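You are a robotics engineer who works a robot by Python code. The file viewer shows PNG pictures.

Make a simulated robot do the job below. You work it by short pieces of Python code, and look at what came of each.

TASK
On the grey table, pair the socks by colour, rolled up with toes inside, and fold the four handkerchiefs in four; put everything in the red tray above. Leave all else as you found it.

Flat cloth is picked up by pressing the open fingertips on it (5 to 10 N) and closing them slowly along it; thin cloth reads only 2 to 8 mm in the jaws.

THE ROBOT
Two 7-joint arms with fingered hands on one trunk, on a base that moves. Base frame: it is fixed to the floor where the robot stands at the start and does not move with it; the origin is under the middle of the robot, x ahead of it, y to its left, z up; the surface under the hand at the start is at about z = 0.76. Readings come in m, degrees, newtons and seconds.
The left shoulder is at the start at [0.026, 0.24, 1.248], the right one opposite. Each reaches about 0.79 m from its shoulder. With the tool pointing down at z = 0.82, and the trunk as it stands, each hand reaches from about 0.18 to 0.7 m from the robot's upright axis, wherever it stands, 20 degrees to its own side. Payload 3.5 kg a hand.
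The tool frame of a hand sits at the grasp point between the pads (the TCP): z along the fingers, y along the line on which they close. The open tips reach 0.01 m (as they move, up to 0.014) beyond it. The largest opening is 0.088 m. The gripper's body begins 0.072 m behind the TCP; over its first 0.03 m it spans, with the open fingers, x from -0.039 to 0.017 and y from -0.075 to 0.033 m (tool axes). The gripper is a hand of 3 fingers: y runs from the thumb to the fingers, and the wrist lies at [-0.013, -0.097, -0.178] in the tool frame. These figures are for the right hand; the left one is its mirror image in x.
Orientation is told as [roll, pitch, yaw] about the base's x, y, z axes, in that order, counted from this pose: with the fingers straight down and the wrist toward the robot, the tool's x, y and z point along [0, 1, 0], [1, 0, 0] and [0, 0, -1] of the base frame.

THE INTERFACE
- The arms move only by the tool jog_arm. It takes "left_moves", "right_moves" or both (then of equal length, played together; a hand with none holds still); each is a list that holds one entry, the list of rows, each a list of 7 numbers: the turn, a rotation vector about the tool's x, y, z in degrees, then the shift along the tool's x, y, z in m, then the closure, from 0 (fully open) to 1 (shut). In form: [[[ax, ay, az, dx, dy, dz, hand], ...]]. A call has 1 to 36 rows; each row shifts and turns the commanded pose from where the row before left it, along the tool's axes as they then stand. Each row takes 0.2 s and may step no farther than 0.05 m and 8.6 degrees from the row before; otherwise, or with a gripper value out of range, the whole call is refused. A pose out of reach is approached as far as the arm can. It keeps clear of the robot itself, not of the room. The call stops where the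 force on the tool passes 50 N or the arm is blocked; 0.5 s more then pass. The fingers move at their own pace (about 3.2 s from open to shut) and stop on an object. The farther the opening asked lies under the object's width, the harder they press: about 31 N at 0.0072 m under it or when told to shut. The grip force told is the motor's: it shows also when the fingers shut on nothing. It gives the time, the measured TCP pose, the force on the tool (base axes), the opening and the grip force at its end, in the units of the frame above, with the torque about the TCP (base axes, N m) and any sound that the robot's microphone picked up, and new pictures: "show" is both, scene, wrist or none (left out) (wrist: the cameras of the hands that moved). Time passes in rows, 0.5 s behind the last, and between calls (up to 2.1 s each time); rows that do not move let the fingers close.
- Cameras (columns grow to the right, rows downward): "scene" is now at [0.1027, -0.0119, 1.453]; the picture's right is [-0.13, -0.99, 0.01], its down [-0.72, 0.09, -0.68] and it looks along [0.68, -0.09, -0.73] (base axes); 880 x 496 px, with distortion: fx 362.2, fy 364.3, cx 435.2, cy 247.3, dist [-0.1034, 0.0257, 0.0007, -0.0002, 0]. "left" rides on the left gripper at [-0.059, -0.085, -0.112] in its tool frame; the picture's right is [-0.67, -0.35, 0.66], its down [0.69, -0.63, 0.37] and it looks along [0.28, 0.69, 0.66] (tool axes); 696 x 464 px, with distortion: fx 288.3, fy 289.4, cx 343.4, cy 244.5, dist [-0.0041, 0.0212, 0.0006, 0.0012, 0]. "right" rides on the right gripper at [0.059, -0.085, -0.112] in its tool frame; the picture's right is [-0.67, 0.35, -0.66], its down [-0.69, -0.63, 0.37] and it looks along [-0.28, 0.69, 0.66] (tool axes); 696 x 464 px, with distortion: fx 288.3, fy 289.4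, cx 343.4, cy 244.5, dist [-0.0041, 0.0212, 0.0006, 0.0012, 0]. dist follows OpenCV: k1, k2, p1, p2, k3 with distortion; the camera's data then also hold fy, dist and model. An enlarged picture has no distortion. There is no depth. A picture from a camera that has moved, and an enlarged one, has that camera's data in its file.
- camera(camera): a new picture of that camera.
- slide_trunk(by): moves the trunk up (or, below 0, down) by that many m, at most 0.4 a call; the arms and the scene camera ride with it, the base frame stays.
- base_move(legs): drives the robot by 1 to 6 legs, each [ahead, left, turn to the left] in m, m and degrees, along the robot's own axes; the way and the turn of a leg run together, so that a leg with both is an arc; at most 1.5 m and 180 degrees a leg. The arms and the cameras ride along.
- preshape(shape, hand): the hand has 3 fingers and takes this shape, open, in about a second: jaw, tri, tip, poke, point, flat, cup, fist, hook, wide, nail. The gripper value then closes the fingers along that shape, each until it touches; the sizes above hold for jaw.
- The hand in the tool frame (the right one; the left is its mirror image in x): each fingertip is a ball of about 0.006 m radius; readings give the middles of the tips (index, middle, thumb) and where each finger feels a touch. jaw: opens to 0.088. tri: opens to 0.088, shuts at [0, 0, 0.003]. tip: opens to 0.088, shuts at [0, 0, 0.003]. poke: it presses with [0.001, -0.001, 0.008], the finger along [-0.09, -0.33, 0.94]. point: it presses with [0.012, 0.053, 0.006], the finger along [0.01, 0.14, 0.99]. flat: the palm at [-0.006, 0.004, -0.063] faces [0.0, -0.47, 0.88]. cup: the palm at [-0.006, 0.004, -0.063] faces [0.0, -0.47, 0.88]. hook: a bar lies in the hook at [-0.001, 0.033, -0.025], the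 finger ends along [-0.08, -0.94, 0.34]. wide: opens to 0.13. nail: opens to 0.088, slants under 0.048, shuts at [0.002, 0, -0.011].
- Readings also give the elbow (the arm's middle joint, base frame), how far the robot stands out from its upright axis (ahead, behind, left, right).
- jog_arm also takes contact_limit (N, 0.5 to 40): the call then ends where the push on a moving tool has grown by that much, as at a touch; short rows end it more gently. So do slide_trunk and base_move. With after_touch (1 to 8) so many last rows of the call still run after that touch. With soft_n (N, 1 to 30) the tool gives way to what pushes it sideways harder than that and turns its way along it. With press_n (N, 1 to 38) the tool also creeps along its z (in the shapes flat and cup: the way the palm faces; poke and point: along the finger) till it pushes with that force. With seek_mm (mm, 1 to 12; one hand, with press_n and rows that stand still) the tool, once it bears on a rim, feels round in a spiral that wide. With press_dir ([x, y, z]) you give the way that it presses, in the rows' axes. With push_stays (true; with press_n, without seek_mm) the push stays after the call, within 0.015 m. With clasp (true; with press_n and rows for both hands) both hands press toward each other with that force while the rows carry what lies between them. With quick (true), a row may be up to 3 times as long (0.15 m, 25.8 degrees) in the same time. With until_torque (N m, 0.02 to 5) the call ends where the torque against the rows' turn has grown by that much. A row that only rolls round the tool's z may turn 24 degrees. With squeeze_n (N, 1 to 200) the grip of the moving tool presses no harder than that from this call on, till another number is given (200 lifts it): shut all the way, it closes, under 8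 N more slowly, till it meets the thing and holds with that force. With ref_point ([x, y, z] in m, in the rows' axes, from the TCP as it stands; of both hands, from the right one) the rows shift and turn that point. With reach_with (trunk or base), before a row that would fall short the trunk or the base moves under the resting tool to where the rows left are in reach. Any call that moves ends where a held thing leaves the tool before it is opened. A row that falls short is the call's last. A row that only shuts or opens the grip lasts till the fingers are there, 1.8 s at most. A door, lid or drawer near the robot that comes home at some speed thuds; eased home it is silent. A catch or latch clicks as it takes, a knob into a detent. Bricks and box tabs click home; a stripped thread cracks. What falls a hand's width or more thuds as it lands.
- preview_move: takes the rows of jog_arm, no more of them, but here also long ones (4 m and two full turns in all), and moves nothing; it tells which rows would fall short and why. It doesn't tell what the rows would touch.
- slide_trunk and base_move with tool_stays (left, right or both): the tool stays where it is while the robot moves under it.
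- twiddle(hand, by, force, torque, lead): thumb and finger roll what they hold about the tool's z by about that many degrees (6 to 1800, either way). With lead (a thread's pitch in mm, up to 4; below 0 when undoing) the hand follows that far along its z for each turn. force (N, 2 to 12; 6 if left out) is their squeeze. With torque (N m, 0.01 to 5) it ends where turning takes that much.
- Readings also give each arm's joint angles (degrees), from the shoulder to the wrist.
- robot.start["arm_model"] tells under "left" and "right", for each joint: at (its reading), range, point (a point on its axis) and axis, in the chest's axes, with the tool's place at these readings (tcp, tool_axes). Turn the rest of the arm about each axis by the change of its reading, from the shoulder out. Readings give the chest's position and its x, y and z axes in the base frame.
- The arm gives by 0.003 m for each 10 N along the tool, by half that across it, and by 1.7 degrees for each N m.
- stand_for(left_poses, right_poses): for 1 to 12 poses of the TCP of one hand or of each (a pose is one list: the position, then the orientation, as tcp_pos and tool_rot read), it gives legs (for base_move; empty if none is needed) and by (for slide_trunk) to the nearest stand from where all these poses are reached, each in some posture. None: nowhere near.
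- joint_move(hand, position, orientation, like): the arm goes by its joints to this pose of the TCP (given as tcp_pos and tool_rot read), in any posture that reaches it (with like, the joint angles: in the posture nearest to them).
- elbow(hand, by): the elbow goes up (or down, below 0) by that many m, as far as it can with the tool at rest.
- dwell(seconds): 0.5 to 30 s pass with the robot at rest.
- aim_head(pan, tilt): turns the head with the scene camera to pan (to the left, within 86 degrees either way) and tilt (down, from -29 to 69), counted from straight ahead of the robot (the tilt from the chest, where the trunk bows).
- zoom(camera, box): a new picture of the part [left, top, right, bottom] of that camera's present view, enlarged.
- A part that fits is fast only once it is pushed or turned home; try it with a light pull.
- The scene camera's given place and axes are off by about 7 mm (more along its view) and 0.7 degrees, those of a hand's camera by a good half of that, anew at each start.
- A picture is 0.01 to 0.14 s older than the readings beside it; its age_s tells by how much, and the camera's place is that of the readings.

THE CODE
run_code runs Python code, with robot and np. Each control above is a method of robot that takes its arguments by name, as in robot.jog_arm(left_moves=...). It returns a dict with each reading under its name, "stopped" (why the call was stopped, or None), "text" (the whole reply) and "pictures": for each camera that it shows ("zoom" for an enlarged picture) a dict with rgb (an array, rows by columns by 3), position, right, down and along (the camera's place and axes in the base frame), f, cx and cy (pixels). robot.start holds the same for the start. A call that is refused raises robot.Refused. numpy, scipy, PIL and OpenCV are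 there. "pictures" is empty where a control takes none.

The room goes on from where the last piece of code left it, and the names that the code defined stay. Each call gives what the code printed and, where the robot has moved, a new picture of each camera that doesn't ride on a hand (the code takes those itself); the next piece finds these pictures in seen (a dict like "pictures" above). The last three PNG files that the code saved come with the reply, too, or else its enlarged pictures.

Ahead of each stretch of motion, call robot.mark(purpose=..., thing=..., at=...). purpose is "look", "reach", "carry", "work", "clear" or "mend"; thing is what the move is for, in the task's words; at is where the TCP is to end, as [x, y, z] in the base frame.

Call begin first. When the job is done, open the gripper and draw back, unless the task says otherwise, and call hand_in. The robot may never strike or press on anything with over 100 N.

Request:
begin()

```text
The code runs in /workdir/runs/start0.
clock: 0.0
left_tcp_pos: [0.3917, 0.1035, 0.934]
left_tool_rot: [0.0, 0.0, 0.1]
left_contact_force: [0.0, 0.0, 0.0]
left_torque: [0.0, 0.0, 0.0]
left_gripper_width: 0.0877
left_grip_force: 0.1
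left_shape: jaw
left_fingertips: [[-0.0047, 0.0493, 0.0018], [0.0096, 0.05, 0.0027], [-0.0006, -0.0504, 0.0007]]
left_joint angles: [5.8, -7.8, -19.7, 124.7, 19.9, -115.0, 51.0]
left_elbow: [0.067, 0.189, 0.953]
right_tcp_pos: [0.3988, -0.2156, 0.9349]
right_tool_rot: [0.0, 0.1, 0.0]
right_contact_force: [0.0, 0.0, 0.0]
right_torque: [0.0, 0.0, 0.0]
right_gripper_width: 0.0876
right_grip_force: 0.1
right_shape: jaw
right_fingertips: [[0.0047, 0.0491, 0.0018], [-0.0097, 0.0501, 0.0032], [0.0003, -0.0492, 0.0005]]
right_joint angles: [5.2, -3.1, 0.6, 128.8, 35.2, -115.3, 37.1]
right_elbow: [0.066, -0.223, 0.949]
trunk travel left (down, up): [-0.324, 0.131]
robot x, y, heading: [0.002, -0.0013, -0.0]
stands out: [0.46, 0.23, 0.3, 0.3]
chest position: [-0.0144, -0.0004, 1.2486]
chest axes: [[0.9988, 0.0, -0.0481], [0.0, 1.0, 0.0003], [0.0481, -0.0003, 0.9988]]
head pan, tilt: [-7.5, 44.2]
at 0 s; pictures: scene
```

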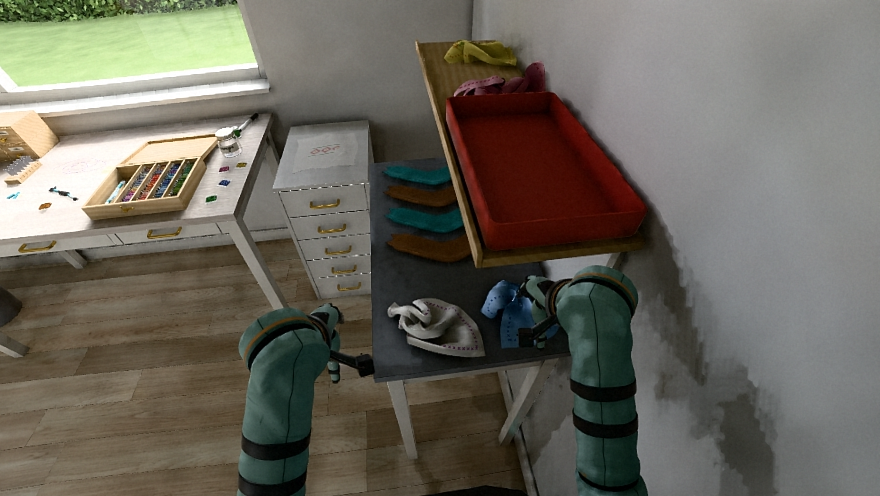

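```python
import json
from PIL import Image
print({k:(v if k not in('pictures','arm_model','text') else None) for k,v in robot.start.items()})
print(robot.start['arm_model'])
p=robot.start['pictures']['scene']
print({k:v for k,v in p.items() if k!='rgb'})
r=robot.zoom(camera='scene',box=[350,130,600,390])
Image.fromarray(r['pictures']['zoom']['rgb']).save('z1.png')
print({k:v for k,v in r['pictures']['zoom'].items() if k!='rgb'}, r['pictures']['zoom']['rgb'].shape)
r=robot.zoom(camera='scene',box=[390,20,680,280])
Image.fromarray(r['pictures']['zoom']['rgb']).save('z2.png')
```

```text
{'stopped': None, 'text': None, 'clock': 0.0, 'left_tcp_pos': [0.3917, 0.1035, 0.934], 'left_tool_rot': [0.0, 0.0, 0.1], 'left_contact_force': [0.0, 0.0, 0.0], 'left_torque': [0.0, 0.0, 0.0], 'left_gripper_width': 0.0877, 'left_grip_force': 0.1, 'left_shape': 'jaw', 'left_fingertips': [[-0.0047, 0.0493, 0.0018], [0.0096, 0.05, 0.0027], [-0.0006, -0.0504, 0.0007]], 'left_joint angles': [5.8, -7.8, -19.7, 124.7, 19.9, -115.0, 51.0], 'left_elbow': [0.067, 0.189, 0.953], 'right_tcp_pos': [0.3988, -0.2156, 0.9349], 'right_tool_rot': [0.0, 0.1, 0.0], 'right_contact_force': [0.0, 0.0, 0.0], 'right_torque': [0.0, 0.0, 0.0], 'right_gripper_width': 0.0876, 'right_grip_force': 0.1, 'right_shape': 'jaw', 'right_fingertips': [[0.0047, 0.0491, 0.0018], [-0.0097, 0.0501, 0.0032], [0.0003, -0.0492, 0.0005]], 'right_joint angles': [5.2, -3.1, 0.6, 128.8, 35.2, -115.3, 37.1], 'right_elbow': [0.066, -0.223, 0.949], 'trunk travel left (down, up)': [-0.324, 0.131], 'robot x, y, heading': [0.002, -0.0013, -0.0], 'stands out': [0.46, 0.23, 0.3, 0.3], 'chest position': [-0.0144, -0.0004, 1.2486], 'chest axes': [[0.9988, 0.0, -0.0481], [0.0, 1.0, 0.0003], [0.0481, -0.0003, 0.9988]], 'head pan, tilt': [-7.5, 44.2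], 'pictures': None, 'arm_model': None}
{'left': {'at': [5.84, -7.77, -19.75, 124.66, 19.92, -115.02, 50.98], 'range': [[-66.0, 170.0], [-23.0, 147.0], [-147.0, 147.0], [2.0, 144.0], [-164.0, 164.0], [-164.0, 164.0], [-172.0, 172.0]], 'point': [[0.0385, 0.1734, 0.0011], [0.0405, 0.2408, 0.0012], [0.049, 0.2284, -0.0879], [0.0953, 0.1891, -0.2918], [0.1771, 0.1597, -0.2513], [0.3142, 0.1168, -0.1203], [0.3494, 0.1168, -0.1626]], 'axis': [[0.0003, -0.9554, -0.2952], [0.9947, -0.0301, 0.0983], [-0.0934, 0.1369, 0.9862], [-0.3766, -0.9218, 0.0923], [-0.705, 0.2206, -0.6741], [-0.8365, -0.546, -0.0458], [-0.6399, -0.0001, 0.7685]], 'slides': [False, False, False, False, False, False, False], 'tcp': [0.4196, 0.1041, -0.2932], 'tool_axes': [[-0.0009, 1.0, -0.0006], [0.9988, 0.0009, 0.0486], [0.0486, -0.0006, -0.9988]]}, 'right': {'at': [5.21, -3.11, 0.62, 128.83, 35.17, -115.32, 37.07], 'range': [[-66.0, 170.0], [-23.0, 147.0], [-147.0, 147.0], [2.0, 144.0], [-164.0, 164.0], [-164.0, 164.0], [-172.0, 172.0]], 'point': [[0.0385, -0.1726, 0.0012], [0.0403, -0.24, 0.0013], [0.0481, -0.235, -0.0886], [0.0951, -0.2229, -0.2957], [0.1811, -0.2234, -0.2533], [0.3214, -0.2277, -0.1188], [0.3565, -0.2277, -0.1611]], 'axis': [[-0.0004, -0.9552, 0.2958], [-0.9958, -0.0268, -0.0878], [0.0862, 0.0551, -0.9948], [0.0207, -0.9984, -0.0535], [0.7218, -0.0221, 0.6917], [0.7208, -0.6913, -0.0511], [0.6392, -0.0002, -0.769]], 'slides': [False, False, False, False, False, False, False], 'tcp': [0.4266, -0.2151, -0.2918], 'tool_axes': [[0.0005, 1.0, 0.0001], [0.9989, -0.0005, 0.0477], [0.0477, 0.0001, -0.9989]]}}
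{'position': array([ 0.1027, -0.0119,  1.453 ]), 'right': array([-0.1302, -0.9915,  0.006 ]), 'down': array([-0.7244,  0.091 , -0.6833]), 'along': array([ 0.6769, -0.0933, -0.7301]), 'f': 362.2, 'cx': 435.2, 'cy': 247.3, 'fy': 364.3, 'dist': array([-0.1034,  0.0257,  0.0007, -0.0002,  0.    ]), 'model': 'radial', 'age_s': 0.055}
{'position': array([ 0.1027, -0.0119,  1.453 ]), 'right': array([-0.1302, -0.9915,  0.006 ]), 'down': array([-0.7244,  0.091 , -0.6833]), 'along': array([ 0.6769, -0.0933, -0.7301]), 'f': 673.1, 'cx': 361.8, 'cy': 224.0, 'age_s': 0.055} (497, 880, 3)
at 0 s; pictures: z1.png, z2.png
```

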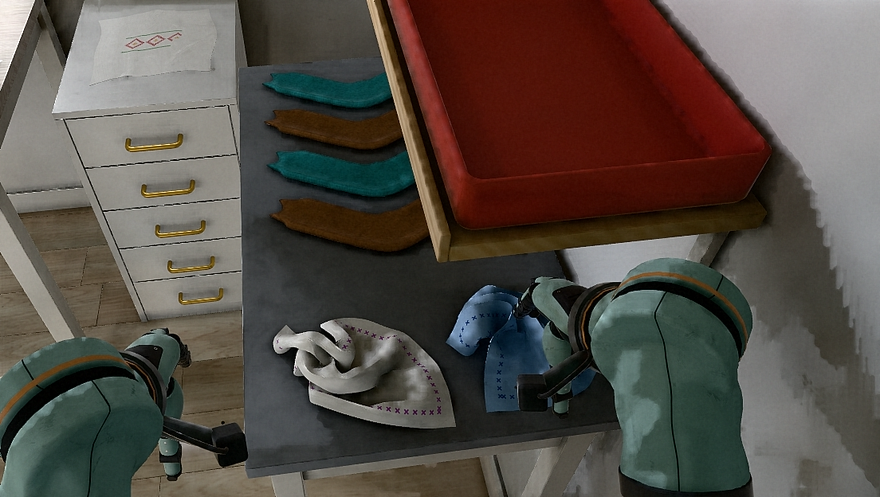

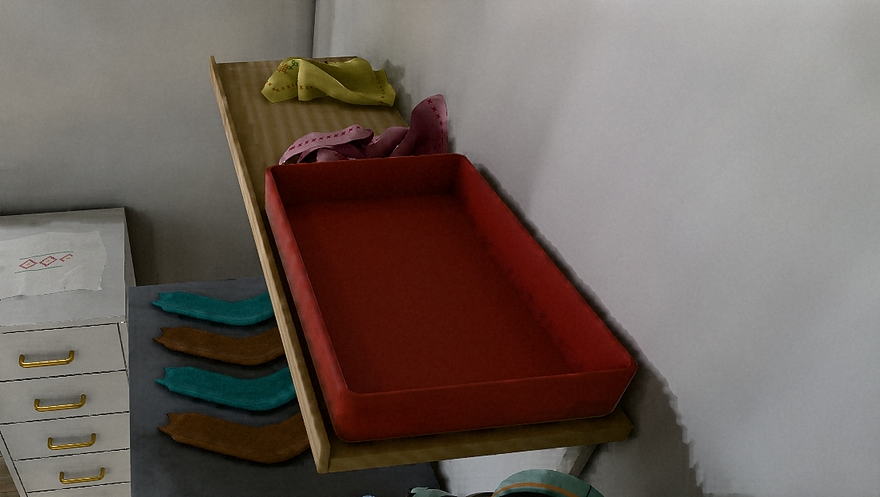

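```python
import cv2
def ray(p,u,v):
    f=p['f']; fy=p.get('fy',f)
    if 'dist' in p and p.get('dist') is not None:
        K=np.array([[f,0,p['cx']],[0,fy,p['cy']],[0,0,1.]])
        x,y=cv2.undistortPointsIter(np.array([[[u,v]]],float),K,np.array(p['dist'],float),None,None,(3,100,1e-9))[0,0]
    else:
        x=(u-p['cx'])/f; y=(v-p['cy'])/fy
    d=np.array(p['along'])+x*np.array(p['right'])+y*np.array(p['down'])
    return np.array(p['position']),d/np.linalg.norm(d)
def hit(p,u,v,z):
    o,d=ray(p,u,v); return o+d*(z-o[2])/d[2]
def proj(p,P):
    P=np.atleast_2d(np.array(P,float))-np.array(p['position'])
    c=np.stack([P@p['right'],P@p['down'],P@p['along']],1)
    x=c[:,0]/c[:,2]; y=c[:,1]/c[:,2]
    if p.get('dist') is not None:
        k1,k2,p1,p2,k3=p['dist']; r2=x*x+y*y; g=1+k1*r2+k2*r2*r2+k3*r2**3
        x,y=x*g+2*p1*x*y+p2*(r2+2*x*x), y*g+p1*(r2+2*y*y)+2*p2*x*y
    return np.stack([p['f']*x+p['cx'],p.get('fy',p['f'])*y+p['cy']],1)
def tri(*obs):
    A=np.zeros((3,3)); b=np.zeros(3); R=[]
    for p,u,v in obs:
        o,d=ray(p,u,v); M=np.eye(3)-np.outer(d,d); A+=M; b+=M@o; R.append((o,M))
    X=np.linalg.solve(A,b)
    return X,[round(float(np.linalg.norm(M@(X-o))),4) for o,M in R]
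np.set_printoptions(precision=4,suppress=True,linewidth=160)
p0=robot.start['pictures']['scene']
for n,(u,v) in dict(tnl=(375,377),tfl=(369,163),tnr=(571,352),tfr=(445,158),tr=(541,262),s1=(388,241),s1h=(450,262),s2=(388,213),s3=(385,190),s4=(384,171),w1=(484,356),w2=(390,306),b1=(502,347)).items():
    print(n,hit(p0,u,v,0.76))
for z in (1.0,1.05,1.1,1.15):
    print(z,[hit(p0,u,v,z) for u,v in [(475,258),(650,242),(416,42),(497,41)]])
for n,(u,v) in dict(a=(413,459),b=(505,443),c=(318,298),d=(371,293),e=(285,308),f=(21,357)).items(): print(n,hit(p0,u,v,0))
r=robot.zoom(camera='scene',box=[375,270,560,375]); Image.fromarray(r['pictures']['zoom']['rgb']).save('z1.png')
r=robot.zoom(camera='scene',box=[360,155,490,270]); Image.fromarray(r['pictures']['zoom']['rgb']).save('z2.png')
r=robot.zoom(camera='scene',box=[410,25,570,115]); Image.fromarray(r['pictures']['zoom']['rgb']).save('z3.png')
```

```text
tnl [0.4124 0.0638 0.76  ]
tfl [1.1577 0.0709 0.76  ]
tnr [ 0.4117 -0.3454  0.76  ]
tfr [ 1.1548 -0.1882  0.76  ]
tr [ 0.6609 -0.3619  0.76  ]
s1 [0.7836 0.0214 0.76  ]
s1h [ 0.6904 -0.131   0.76  ]
s2 [0.8955 0.0169 0.76  ]
s3 [1.0033 0.0219 0.76  ]
s4 [1.1044 0.0219 0.76  ]
w1 [ 0.4293 -0.1608  0.76  ]
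w2 [0.5772 0.0257 0.76  ]
b1 [ 0.4441 -0.2029  0.76  ]
1.0 [array([ 0.4903, -0.1326,  1.    ]), array([ 0.4874, -0.4577,  1.    ]), array([ 1.6127, -0.1376,  1.    ]), array([ 1.5967, -0.458 ,  1.    ])]
1.05 [array([ 0.4475, -0.1193,  1.05  ]), array([ 0.4449, -0.4085,  1.05  ]), array([ 1.446 , -0.1237,  1.05  ]), array([ 1.4318, -0.4088,  1.05  ])]
1.1 [array([ 0.4047, -0.106 ,  1.1   ]), array([ 0.4025, -0.3593,  1.1   ]), array([ 1.2794, -0.1098,  1.1   ]), array([ 1.2669, -0.3596,  1.1   ])]
1.15 [array([ 0.3619, -0.0926,  1.15  ]), array([ 0.36  , -0.3101,  1.15  ]), array([ 1.1127, -0.0959,  1.15  ]), array([ 1.102 , -0.3103,  1.15  ])]
a [0.4208 0.0189 0.    ]
b [ 0.4294 -0.327   0.    ]
c [1.186  0.4167 0.    ]
d [1.1851 0.1565 0.    ]
e [1.1452 0.573  0.    ]
f [1.0067 1.7904 0.    ]
at 0 s; pictures: z1.png, z2.png, z3.png
```

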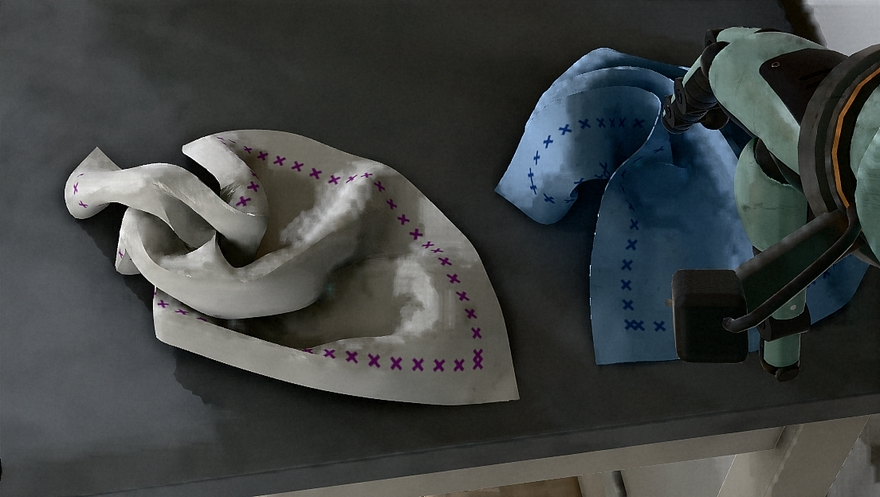

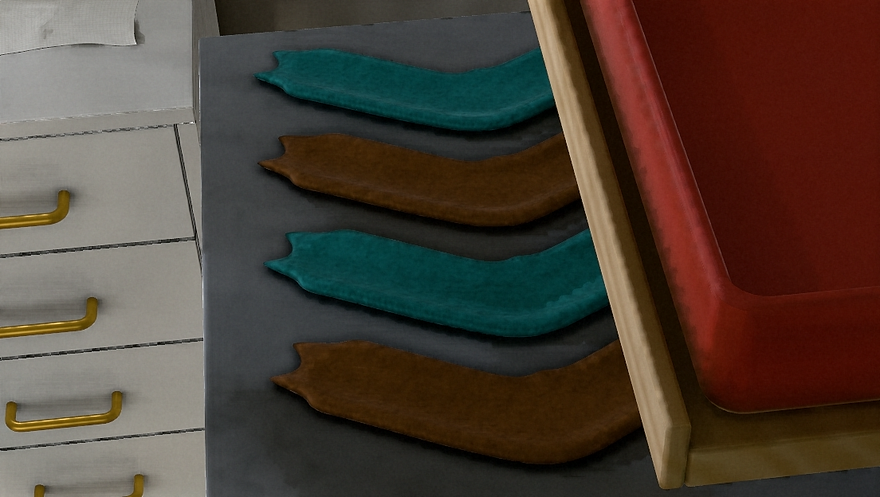

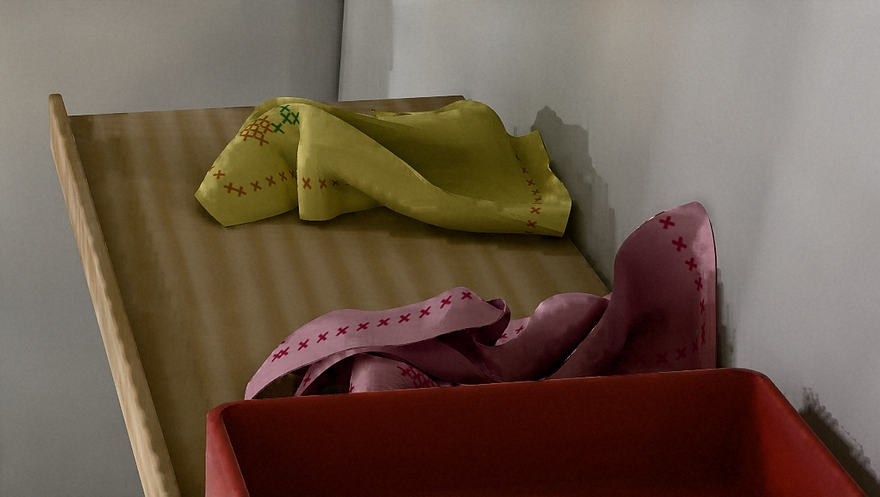

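```python
import os
print(os.getcwd())
for u,v in [(0,495),(120,495),(235,495),(0,400),(0,300),(330,495),(237,220),(275,190),(368,185),(290,127)]:
    print((u,v),hit(p0,u,v,0),hit(p0,u,v,0.76))
for z in (0.6,0.65,0.7,0.75): print(z,hit(p0,274,189,z),hit(p0,367,182,z))
r=robot.zoom(camera='scene',box=[0,220,440,496]); Image.fromarray(r['pictures']['zoom']['rgb']).save('z1.png')
```

```text
/workdir/runs/start0
(0, 495) [0.4563 1.4932 0.    ] [0.2714 0.706  0.76  ]
(120, 495) [0.4034 1.0686 0.    ] [0.2461 0.5035 0.76  ]
(235, 495) [0.3679 0.6509 0.    ] [0.2292 0.3042 0.76  ]
(0, 400) [0.8096 1.744  0.    ] [0.4399 0.8256 0.76  ]
(0, 300) [1.3639 2.1281 0.    ] [0.7042 1.0088 0.76  ]
(330, 495) [0.3375 0.3159 0.    ] [0.2147 0.1445 0.76  ]
(237, 220) [1.8249 0.9689 0.    ] [0.9241 0.4559 0.76  ]
(275, 190) [2.0917 0.7829 0.    ] [1.0514 0.3672 0.76  ]
(368, 185) [2.0588 0.1686 0.    ] [1.0356 0.0742 0.76  ]
(290, 127) [2.9391 0.8144 0.    ] [1.4555 0.3822 0.76  ]
0.6 [1.2774 0.4598 0.6   ] [1.2708 0.098  0.6   ]
0.65 [1.2086 0.4322 0.65  ] [1.2024 0.0915 0.65  ]
0.7 [1.1397 0.4045 0.7   ] [1.1339 0.0851 0.7   ]
0.75 [1.0708 0.3769 0.75  ] [1.0654 0.0786 0.75  ]
at 0 s; pictures: z1.png
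```

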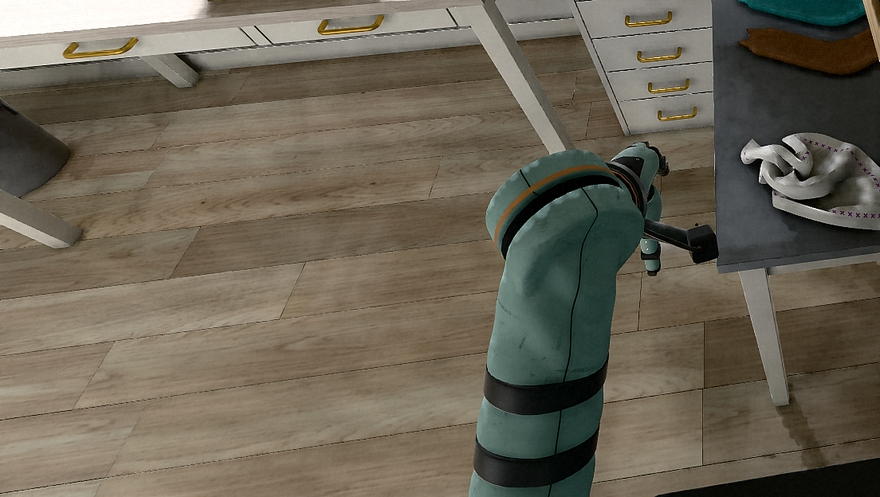

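```python
robot.mark(purpose="look",thing="floor on the way to the grey table's long side",at=[0.392,0.104,0.934])
r=robot.aim_head(pan=50,tilt=52)
print(r['text'])
p1=r['pictures']['scene']
for u,v in [(0,495),(0,250),(440,495),(440,250),(440,0),(0,0),(879,495)]: print((u,v),hit(p1,u,v,0))
```

```text
clock: 1.7
left_tcp_pos: [0.3916, 0.1036, 0.9338]
left_tool_rot: [0.0, 0.1, 0.1]
left_contact_force: [0.0, 1.6, -0.6]
left_torque: [-0.22, 0.0, -0.11]
left_gripper_width: 0.0877
left_grip_force: 0.0
left_shape: jaw
left_fingertips: [[-0.0047, 0.0493, 0.0018], [0.0096, 0.05, 0.0027], [-0.0006, -0.0504, 0.0007]]
left_joint angles: [5.8, -7.8, -19.7, 124.6, 19.9, -115.1, 51.0]
left_elbow: [0.067, 0.189, 0.953]
right_tcp_pos: [0.3989, -0.2158, 0.9352]
right_tool_rot: [0.1, 0.2, 0.0]
right_contact_force: [0.1, -0.3, -0.6]
right_torque: [0.08, 0.0, 0.02]
right_gripper_width: 0.0877
right_grip_force: 0.1
right_shape: jaw
right_fingertips: [[0.0047, 0.0491, 0.0018], [-0.0097, 0.0501, 0.0032], [0.0003, -0.0492, 0.0005]]
right_joint angles: [5.3, -3.2, 0.7, 128.8, 35.3, -115.5, 37.1]
right_elbow: [0.067, -0.2229, 0.949]
trunk travel left (down, up): [-0.324, 0.131]
robot x, y, heading: [0.002, -0.0013, -0.0]
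stands out: [0.46, 0.23, 0.3, 0.3]
chest position: [-0.0144, -0.0004, 1.2486]
chest axes: [[0.9988, 0.0, -0.0481], [0.0, 1.0, 0.0003], [0.0481, -0.0003, 0.9988]]
head pan, tilt: [50.0, 52.0]
(0, 495) [-1.2146  1.1112  0.    ]
(0, 250) [-1.2041  2.5792  0.    ]
(440, 495) [0.051  0.0999 0.    ]
(440, 250) [0.7133 0.8767 0.    ]
(440, 0) [2.8697 3.3972 0.    ]
(0, 0) [-1.142   8.3916  0.    ]
(879, 495) [ 1.17   -0.8906  0.    ]
at 2 s; pictures: scene
```

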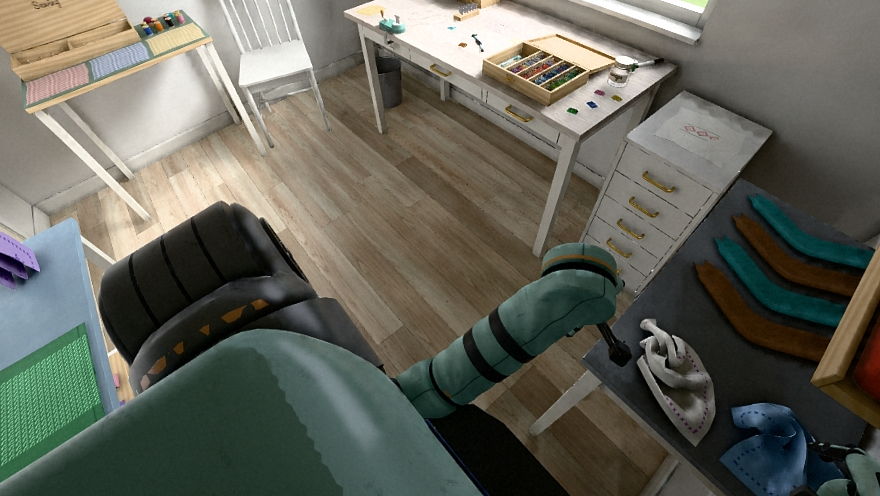

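```python
for n,(u,v,z) in dict(blue1=(78,218,.76),blue2=(118,402,.76),desk1=(578,138,.76),desk2=(345,12,.76),deskleg=(537,257,0),deskleg2=(383,133,0),cab=(626,139,.67),tfl=(741,180,.76),tnl=(583,362,.76)).items(): print(n,hit(p1,u,v,z))
print('desk corner',tri((p0,237,214),(p1,578,138)))
print('shelf',tri((p0,476,252),(p1,813,377)))
pre=robot.stand_for(left_poses=[[1.05,-0.1,0.78,0,0,-90],[0.7,-0.2,0.78,0,0,-90]],right_poses=[[0.5,-0.1,0.78,0,0,-90],[0.9,-0.2,0.78,0,0,-90]])
print(pre['text'])
```

```text
blue1 [-0.3352  1.2268  0.76  ]
blue2 [-0.3396  0.5887  0.76  ]
desk1 [0.9556 0.4854 0.76  ]
desk2 [0.9665 1.8732 0.76  ]
deskleg [1.0369 0.5343 0.    ]
deskleg2 [1.0456 1.8428 0.    ]
cab [1.1972 0.4284 0.67  ]
tfl [1.1636 0.068  0.76  ]
tnl [0.4072 0.0655 0.76  ]
desk corner (array([1.163 , 0.5826, 0.5939]), [0.0062, 0.0062])
shelf (array([ 0.4494, -0.1237,  1.051 ]), [0.0068, 0.0068])
legs: [[0.75, 0.3, 0.0], [0.0, 0.0, -90.0]]
by: -0.2
at 2 s; pictures: scene
```

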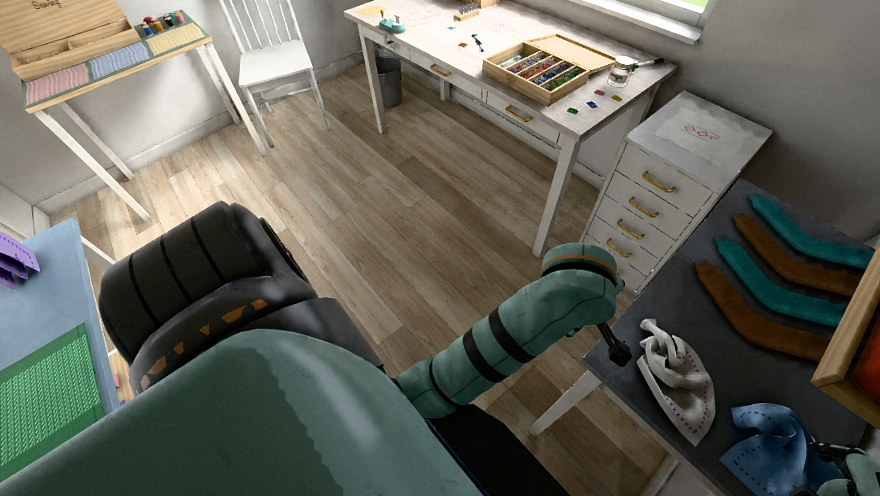

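```python
def arc(dx,dy,th):
    t=np.radians(th)
    if abs(t)<1e-6: return [dx,dy,0]
    M=np.array([[np.sin(t),-(1-np.cos(t))],[1-np.cos(t),np.sin(t)]])/t
    a,l=np.linalg.solve(M,[dx,dy]); return [float(a),float(l),th]
robot.mark(purpose="reach",thing="long side of the grey table",at=[0.77,0.04,0.934])
r=robot.base_move(legs=[[0.04,0.28,0],arc(0.63,0.16,-90)])
print(r['text'])
r=robot.aim_head(pan=8,tilt=46)
p2=r['pictures']['scene']
```

```text
clock: 8.5
left_tcp_pos: [0.7759, 0.0357, 0.9337]
left_tool_rot: [0.0, 0.1, -91.6]
left_contact_force: [0.9, -0.4, -2.4]
left_torque: [-0.15, 0.03, 0.01]
left_gripper_width: 0.0877
left_grip_force: 0.1
left_shape: jaw
left_fingertips: [[-0.0047, 0.0493, 0.0018], [0.0096, 0.05, 0.0027], [-0.0006, -0.0504, 0.0007]]
left_joint angles: [6.7, -5.4, -20.8, 124.7, 22.0, -116.2, 54.1]
left_elbow: [0.881, 0.353, 0.952]
right_tcp_pos: [0.4566, 0.0376, 0.9349]
right_tool_rot: [0.0, 0.2, -91.7]
right_contact_force: [0.7, 0.1, 0.1]
right_torque: [0.03, 0.08, -0.04]
right_gripper_width: 0.0877
right_grip_force: 0.0
right_shape: jaw
right_fingertips: [[0.0047, 0.0491, 0.0018], [-0.0097, 0.0501, 0.0032], [0.0003, -0.0492, 0.0005]]
right_joint angles: [5.2, -3.1, 0.7, 128.8, 35.2, -115.4, 37.1]
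right_elbow: [0.458, 0.37, 0.949]
trunk travel left (down, up): [-0.324, 0.131]
robot x, y, heading: [0.6827, 0.4282, -91.7]
stands out: [0.46, 0.25, 0.3, 0.3]
chest position: [0.6837, 0.4445, 1.2488]
chest axes: [[-0.0287, -0.9984, -0.0481], [0.9996, -0.0287, -0.0001], [-0.0013, -0.0481, 0.9988]]
head pan, tilt: [50.0, 52.0]
cut short: leg 2
at 10 s; pictures: scene
```

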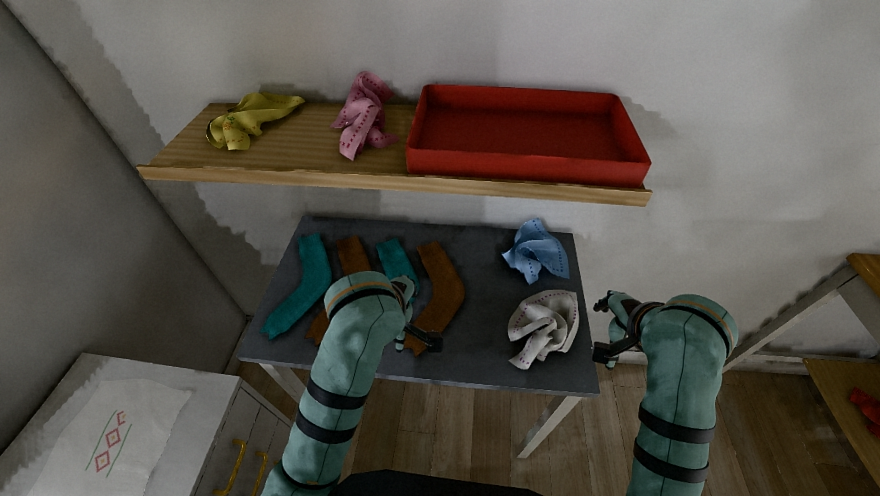

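```python
print(r['text'])
print({k:v for k,v in p2.items() if k!='rgb'})
def Z(cam,box,name):
    p=robot.zoom(camera=cam,box=[int(b) for b in box])['pictures']['zoom']; Image.fromarray(p['rgb']).save(name); return p
za=Z('scene',[390,60,670,220],'z1.png')
zb=Z('scene',[130,55,420,215],'z2.png')
zc=Z('scene',[230,195,620,410],'z3.png')
for n,(u,v) in dict(tfl=(239,358),tfr=(599,394),tbl=(303,216),tbr=(573,234)).items(): print(n,hit(p2,u,v,0.76))
print('tbl corner near',tri((p0,375,377),(p2,599,394)))
print('tbl corner far',tri((p0,369,163),(p2,239,358)))
print('shelf lip near',tri((p0,476,251),(p2,651,191)))
print('shelf lip far',tri((p0,416,41),(p2,137,165)))
print('shelf bottom near',tri((p0,476,268),(p2,646,207)))
```

```text
clock: 10.0
left_tcp_pos: [0.7755, 0.036, 0.9338]
left_tool_rot: [0.0, 0.1, -91.6]
left_contact_force: [0.9, -0.3, -2.4]
left_torque: [-0.17, 0.03, 0.01]
left_gripper_width: 0.0877
left_grip_force: 0.0
left_shape: jaw
left_fingertips: [[-0.0047, 0.0493, 0.0018], [0.0096, 0.05, 0.0027], [-0.0006, -0.0504, 0.0007]]
left_joint angles: [6.7, -5.4, -20.8, 124.7, 22.0, -116.2, 54.1]
left_elbow: [0.881, 0.353, 0.952]
right_tcp_pos: [0.4562, 0.0379, 0.9349]
right_tool_rot: [0.1, 0.2, -91.7]
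right_contact_force: [0.7, 0.1, 0.1]
right_torque: [0.02, 0.06, -0.04]
right_gripper_width: 0.0877
right_grip_force: 0.0
right_shape: jaw
right_fingertips: [[0.0047, 0.0491, 0.0018], [-0.0097, 0.0501, 0.0032], [0.0003, -0.0492, 0.0005]]
right_joint angles: [5.2, -3.1, 0.7, 128.8, 35.2, -115.4, 37.1]
right_elbow: [0.458, 0.37, 0.949]
trunk travel left (down, up): [-0.324, 0.131]
robot x, y, heading: [0.6826, 0.4283, -91.7]
stands out: [0.46, 0.25, 0.3, 0.3]
chest position: [0.6832, 0.4448, 1.2488]
chest axes: [[-0.0286, -0.9984, -0.0479], [0.9996, -0.0287, 0.0003], [-0.0016, -0.0479, 0.9989]]
head pan, tilt: [8.1, 46.0]
{'position': array([0.692 , 0.3293, 1.4506]), 'right': array([-0.9937, -0.1118, -0.007 ]), 'down': array([-0.0794,  0.7469, -0.6602]), 'along': array([ 0.079 , -0.6555, -0.7511]), 'f': 362.2, 'cx': 435.2, 'cy': 247.3, 'fy': 364.3, 'dist': array([-0.1034,  0.0257,  0.0007, -0.0002,  0.    ]), 'model': 'radial', 'age_s': 0.048}
tfl [1.1353 0.0714 0.76  ]
tfr [0.41   0.0638 0.76  ]
tbl [ 1.1457 -0.3497  0.76  ]
tbr [ 0.406  -0.3587  0.76  ]
tbl corner near (array([0.4111, 0.0641, 0.7621]), [0.0006, 0.0006])
tbl corner far (array([1.1295, 0.0724, 0.7747]), [0.0048, 0.0048])
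shelf lip near (array([ 0.4147, -0.1117,  1.1069]), [0.0045, 0.0045])
shelf lip far (array([ 1.2715, -0.109 ,  1.1046]), [0.0007, 0.0007])
shelf bottom near (array([ 0.4099, -0.1125,  1.0761]), [0.0029, 0.0029])
at 10 s; pictures: z1.png, z2.png, z3.png
```

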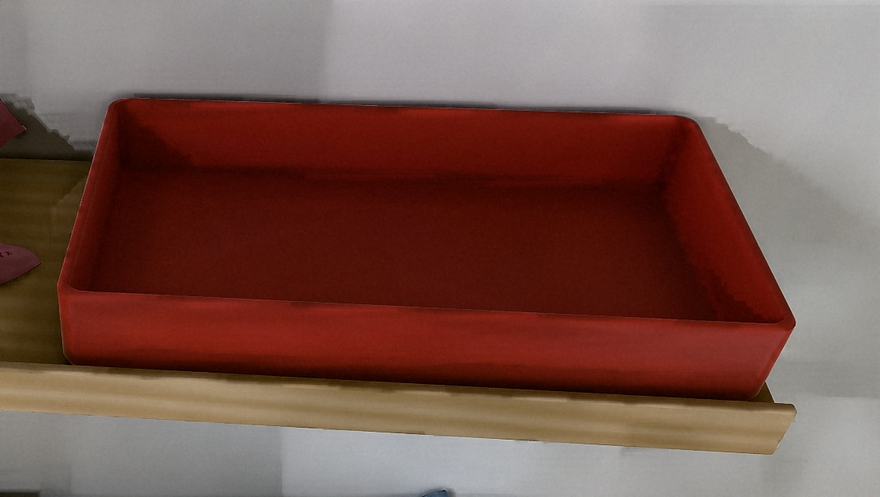

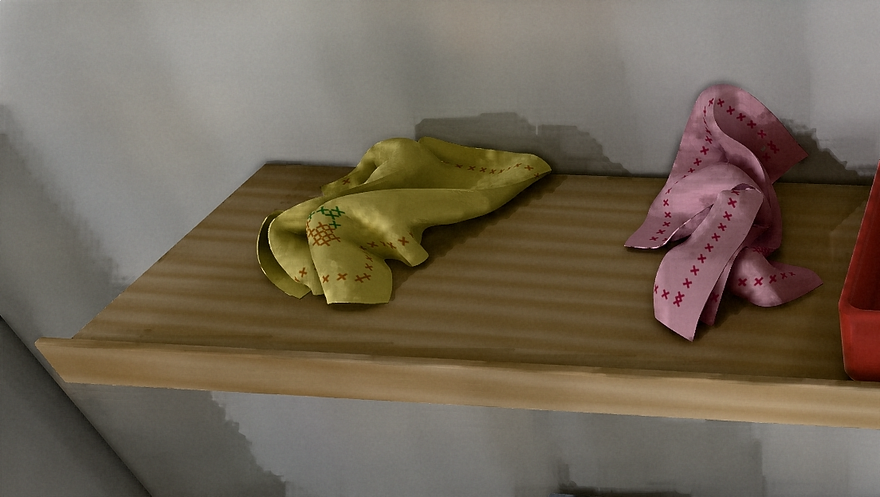

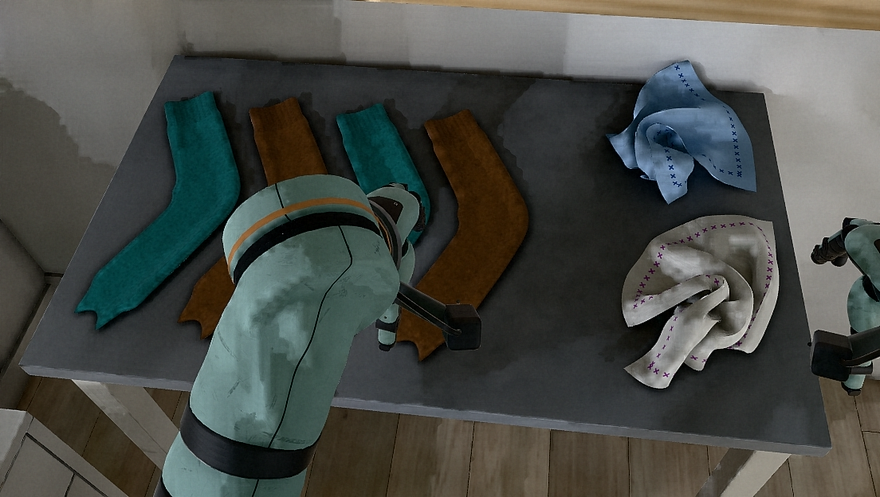

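```python
def enh(p,g=0.6):
    return (255*(p['rgb']/255.)**g).astype(np.uint8)
def Z(cam,box,name,g=0.65):
    p=robot.zoom(camera=cam,box=[int(b) for b in box])['pictures']['zoom']; Image.fromarray(enh(p,g)).save(name); return p
z1=Z('scene',[290,222,470,290],'z1.png')
z2=Z('scene',[245,275,385,355],'z2.png')
def topview(p,x0,x1,y0,y1,z=0.76,s=1500,g=0.65,grid=0.05):
    # robot's view: columns grow toward -x, rows toward +y
    W=int((x1-x0)*s);H=int((y1-y0)*s)
    X,Y=np.meshgrid(x1-(np.arange(W)+.5)/s,y0+(np.arange(H)+.5)/s)
    P=np.stack([X.ravel(),Y.ravel(),np.full(X.size,z)],1)
    uv=proj(p,P).astype(np.float32)
    bad=((P-p['position'])@p['along'])<0.01; uv[bad]=-10
    im=cv2.remap(enh(p,g),uv[:,0].reshape(H,W),uv[:,1].reshape(H,W),cv2.INTER_CUBIC)
    if grid:
        ov=im.copy()
        for x in np.arange(np.ceil(x0/grid)*grid,x1,grid):
            c=int((x1-x)*s); cv2.line(ov,(c,0),(c,H),(255,255,0),1)
        for y in np.arange(np.ceil(y0/grid)*grid,y1,grid):
            c=int((y-y0)*s); cv2.line(ov,(0,c),(W,c),(255,255,0),1)
        im=cv2.addWeighted(im,.78,ov,.22,0)
        for x in np.arange(np.ceil(x0/grid)*grid,x1,grid):
            cv2.putText(im,'%.2f'%x,(int((x1-x)*s)-16,12),0,.42,(255,255,0),1)
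        for y in np.arange(np.ceil(y0/grid)*grid,y1,grid):
            cv2.putText(im,'%.2f'%y,(2,int((y-y0)*s)+4),0,.42,(255,255,0),1)
    return im
Image.fromarray(topview(zc,0.38,1.18,-0.38,0.10)).save('z3.png')
```

```text
at 10 s; pictures: z1.png, z2.png, z3.png
```

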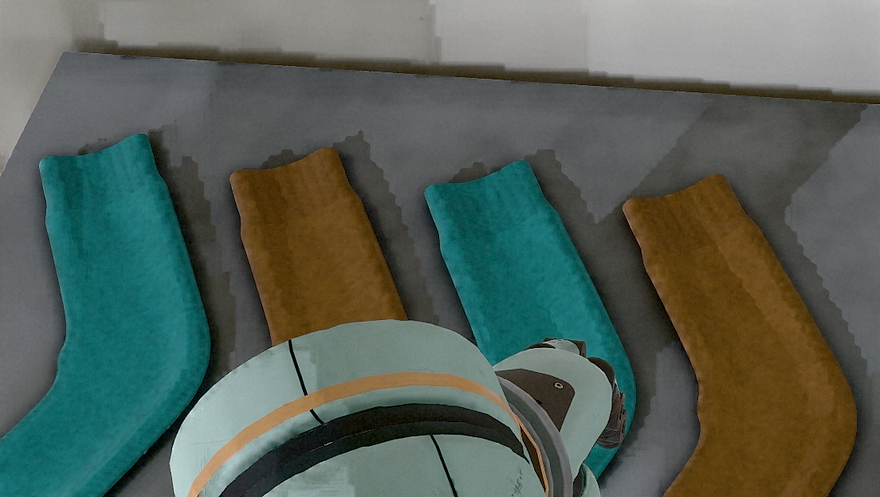

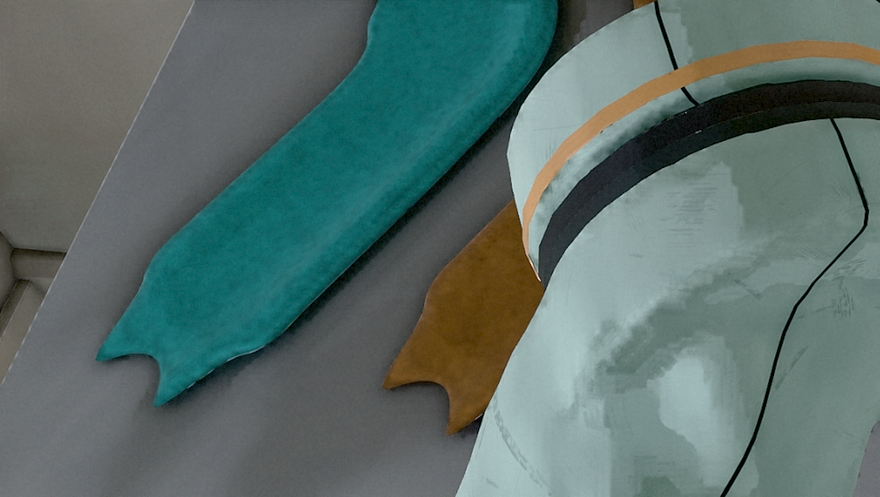

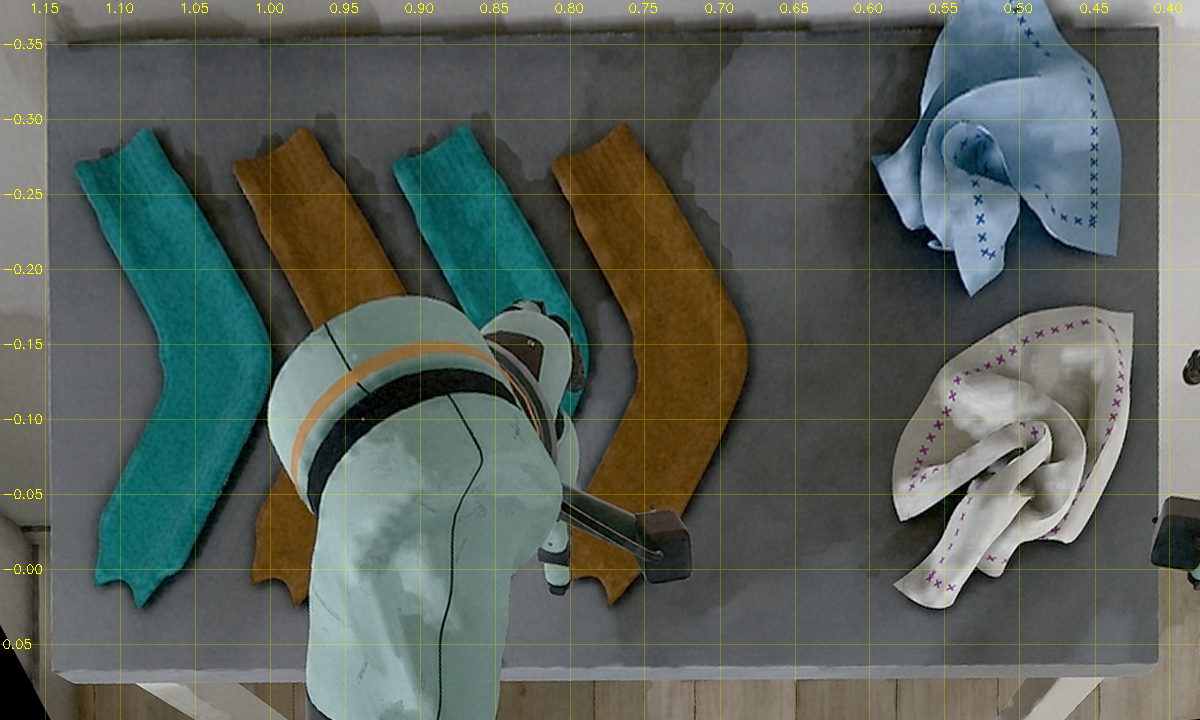

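```python
def cam(c,name=None,g=0.7):
    p=robot.camera(camera=c)['pictures'][c]
    if name: Image.fromarray(enh(p,g)).save(name)
    return p
wl=cam('left','l.png'); wr=cam('right','r.png')
z3=Z('scene',[560,270,780,400],'z3.png')
print({k:v for k,v in wl.items() if k!='rgb'})
try:
    import mujoco; print('mujoco lib')
except Exception as e: print(e)
print(os.cpu_count())
```

```text
{'position': array([0.7184, 0.122 , 1.0459]), 'right': array([-0.6592,  0.369 , -0.6551]), 'down': array([ 0.7037,  0.6098, -0.3646]), 'along': array([ 0.265 , -0.7013, -0.6617]), 'f': 288.3, 'cx': 343.4, 'cy': 244.5, 'fy': 289.4, 'dist': array([-0.0041,  0.0212,  0.0006,  0.0012,  0.    ]), 'model': 'radial', 'age_s': 0.052}
mujoco lib
2
at 10 s; pictures: l.png, r.png, z3.png
```

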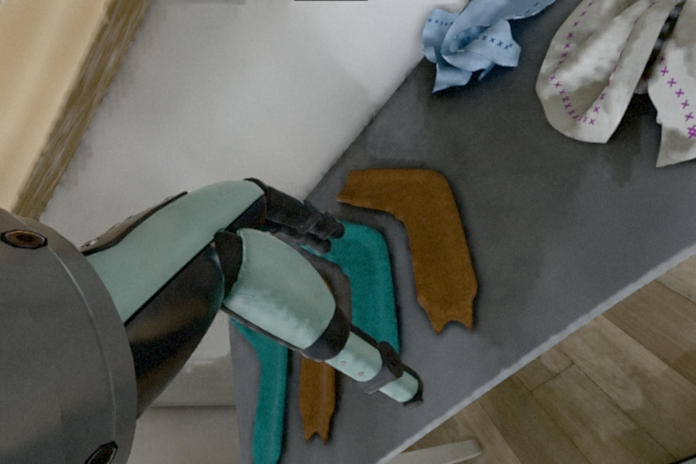

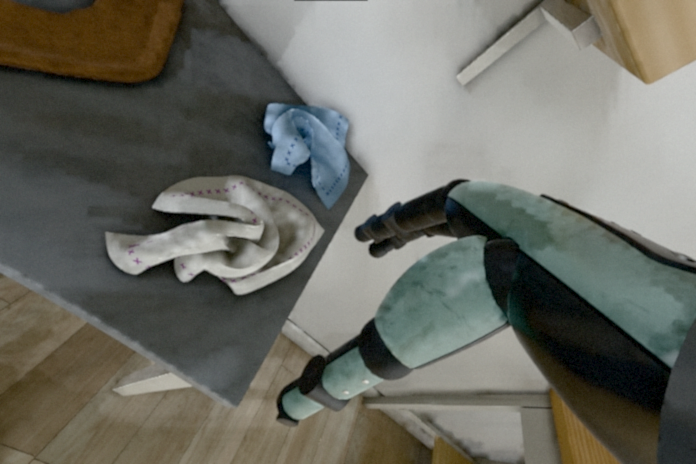

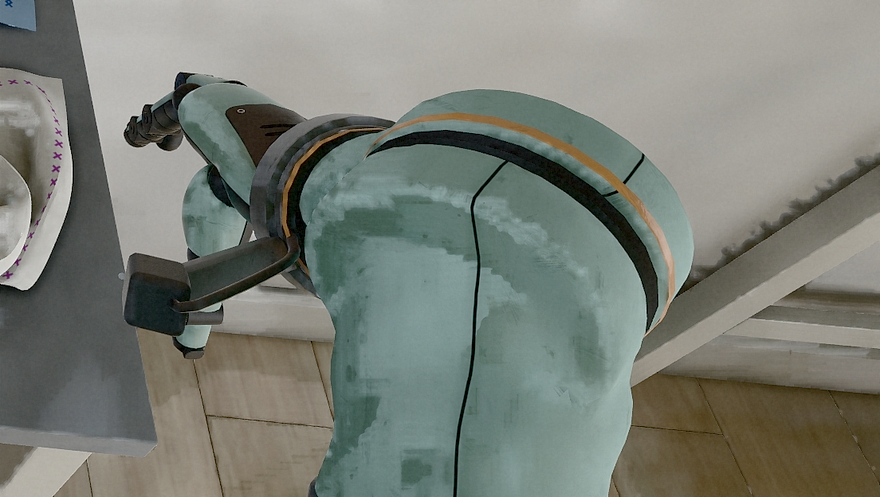

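```python
lib=r'''
import numpy as np, cv2
from scipy.spatial.transform import Rotation as Rot, Slerp
from scipy.optimize import least_squares
R0=np.array([[0,1,0],[1,0,0],[0,0,-1.]]).T
def RPY(rpy): return Rot.from_euler('xyz',rpy,degrees=True).as_matrix()@R0
def toRPY(R): return Rot.from_matrix(R@R0.T).as_euler('xyz',degrees=True)
def HR(yaw=-90,th=0,side=0):
    """yaw: heading of tool y (thumb->fingers); th>0: fingers point ahead (thumb side down); side: lean about the heading"""
    return Rot.from_euler('z',yaw,degrees=True).as_matrix()@Rot.from_euler('x',side,degrees=True).as_matrix()@Rot.from_euler('y',-th,degrees=True).as_matrix()@R0
def rodr(a,t):
    K=np.array([[0,-a[2],a[1]],[a[2],0,-a[0]],[-a[1],a[0],0]]); return np.eye(3)+np.sin(t)*K+(1-np.cos(t))*K@K
class Arm:
    def __init__(s,m,name):
        s.at=np.array(m['at']); s.rng=np.array(m['range']); s.pt=np.array(m['point']); s.ax=np.array(m['axis']); s.ax/=np.linalg.norm(s.ax,axis=1)[:,None]
        s.tcp=np.array(m['tcp']); s.Rt=Rot.from_matrix(np.array(m['tool_axes']).T).as_matrix(); s.name=name
    def fk(s,q,ch):
        R=ch[1].copy(); t=ch[0].copy(); P=[];A=[]
        for i in range(7):
            P.append(R@s.pt[i]+t); A.append(R@s.ax[i])
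            Q=rodr(s.ax[i],np.radians(q[i]-s.at[i])); t=t+R@(s.pt[i]-Q@s.pt[i]); R=R@Q
        return R@s.tcp+t,R@s.Rt,np.array(P),np.array(A)
    def ik(s,p,R,q0,ch,it=80,margin=2):
        q=np.array(q0,float); lo=s.rng[:,0]+margin; hi=s.rng[:,1]-margin
        for k in range(it):
            pp,RR,P,A=s.fk(q,ch)
            e=np.r_[p-pp,0.2*Rot.from_matrix(R@RR.T).as_rotvec()]
            if np.linalg.norm(e)<2e-4: break
            J=np.vstack([np.cross(A,pp-P).T,0.2*A.T]); free=np.ones(7,bool)
            for _ in range(3):
                Jf=J*free; dq=np.degrees(Jf.T@np.linalg.solve(Jf@Jf.T+2e-4*np.eye(6),e))
                b=((q<=lo+1e-6)&(dq<0))|((q>=hi-1e-6)&(dq>0))
                if not b.any(): break
                free&=~b
            m=np.abs(dq).max()
            if m>12: dq*=12/m
            q=np.clip(q+dq,lo,hi)
        return q,float(np.linalg.norm(e))
'''
open('kin.py','w').write(lib); exec(lib)
ARM={h:Arm(robot.start['arm_model'][h],h) for h in('left','right')}
S={'r':r}
def chest(r=None):
    r=r or S['r']; return np.array(r['chest position']),np.array(r['chest axes']).T
for h in ARM:
    p,R,P,A=ARM[h].fk(r[h+'_joint angles'],chest()); print(h,p,r[h+'_tcp_pos'],toRPY(R),r[h+'_tool_rot'],P[3],r[h+'_elbow'])
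print(toRPY(HR(-90,30)),HR(-90,30)[:,2],HR(-90,0,20)[:,2])
# wrist housing size from the picture: overlay joints
im=enh(p2).copy()
for h in ARM:
    p,R,P,A=ARM[h].fk(r[h+'_joint angles'],chest())
    for k,X in enumerate(list(P[3:])+[p]):
        u=proj(p2,X)[0]; d=(X-p2['position'])@p2['along']
        cv2.circle(im,tuple(int(a) for a in u),2,(255,0,0),-1); cv2.circle(im,tuple(int(a) for a in u),int(362*0.045/d),(255,255,0),1)
Image.fromarray(cv2.resize(im[250:,230:780],None,fx=2,fy=2)).save('a.png')
print(mujoco.__version__)
```

```text
left [0.7761 0.037  0.9355] [0.7755, 0.036, 0.9338] [ -0.0144   0.0273 -91.5715] [0.0, 0.1, -91.6] [0.8814 0.3532 0.9517] [0.881, 0.353, 0.952]
right [0.4558 0.0393 0.9365] [0.4562, 0.0379, 0.9349] [ -0.0043   0.1106 -91.7508] [0.1, 0.2, -91.7] [0.458  0.3705 0.9488] [0.458, 0.37, 0.949]
[ -0. -30. -90.] [ 0.    -0.5   -0.866] [ 0.342   0.     -0.9397]
3.10.0
at 10 s; pictures: a.png
```

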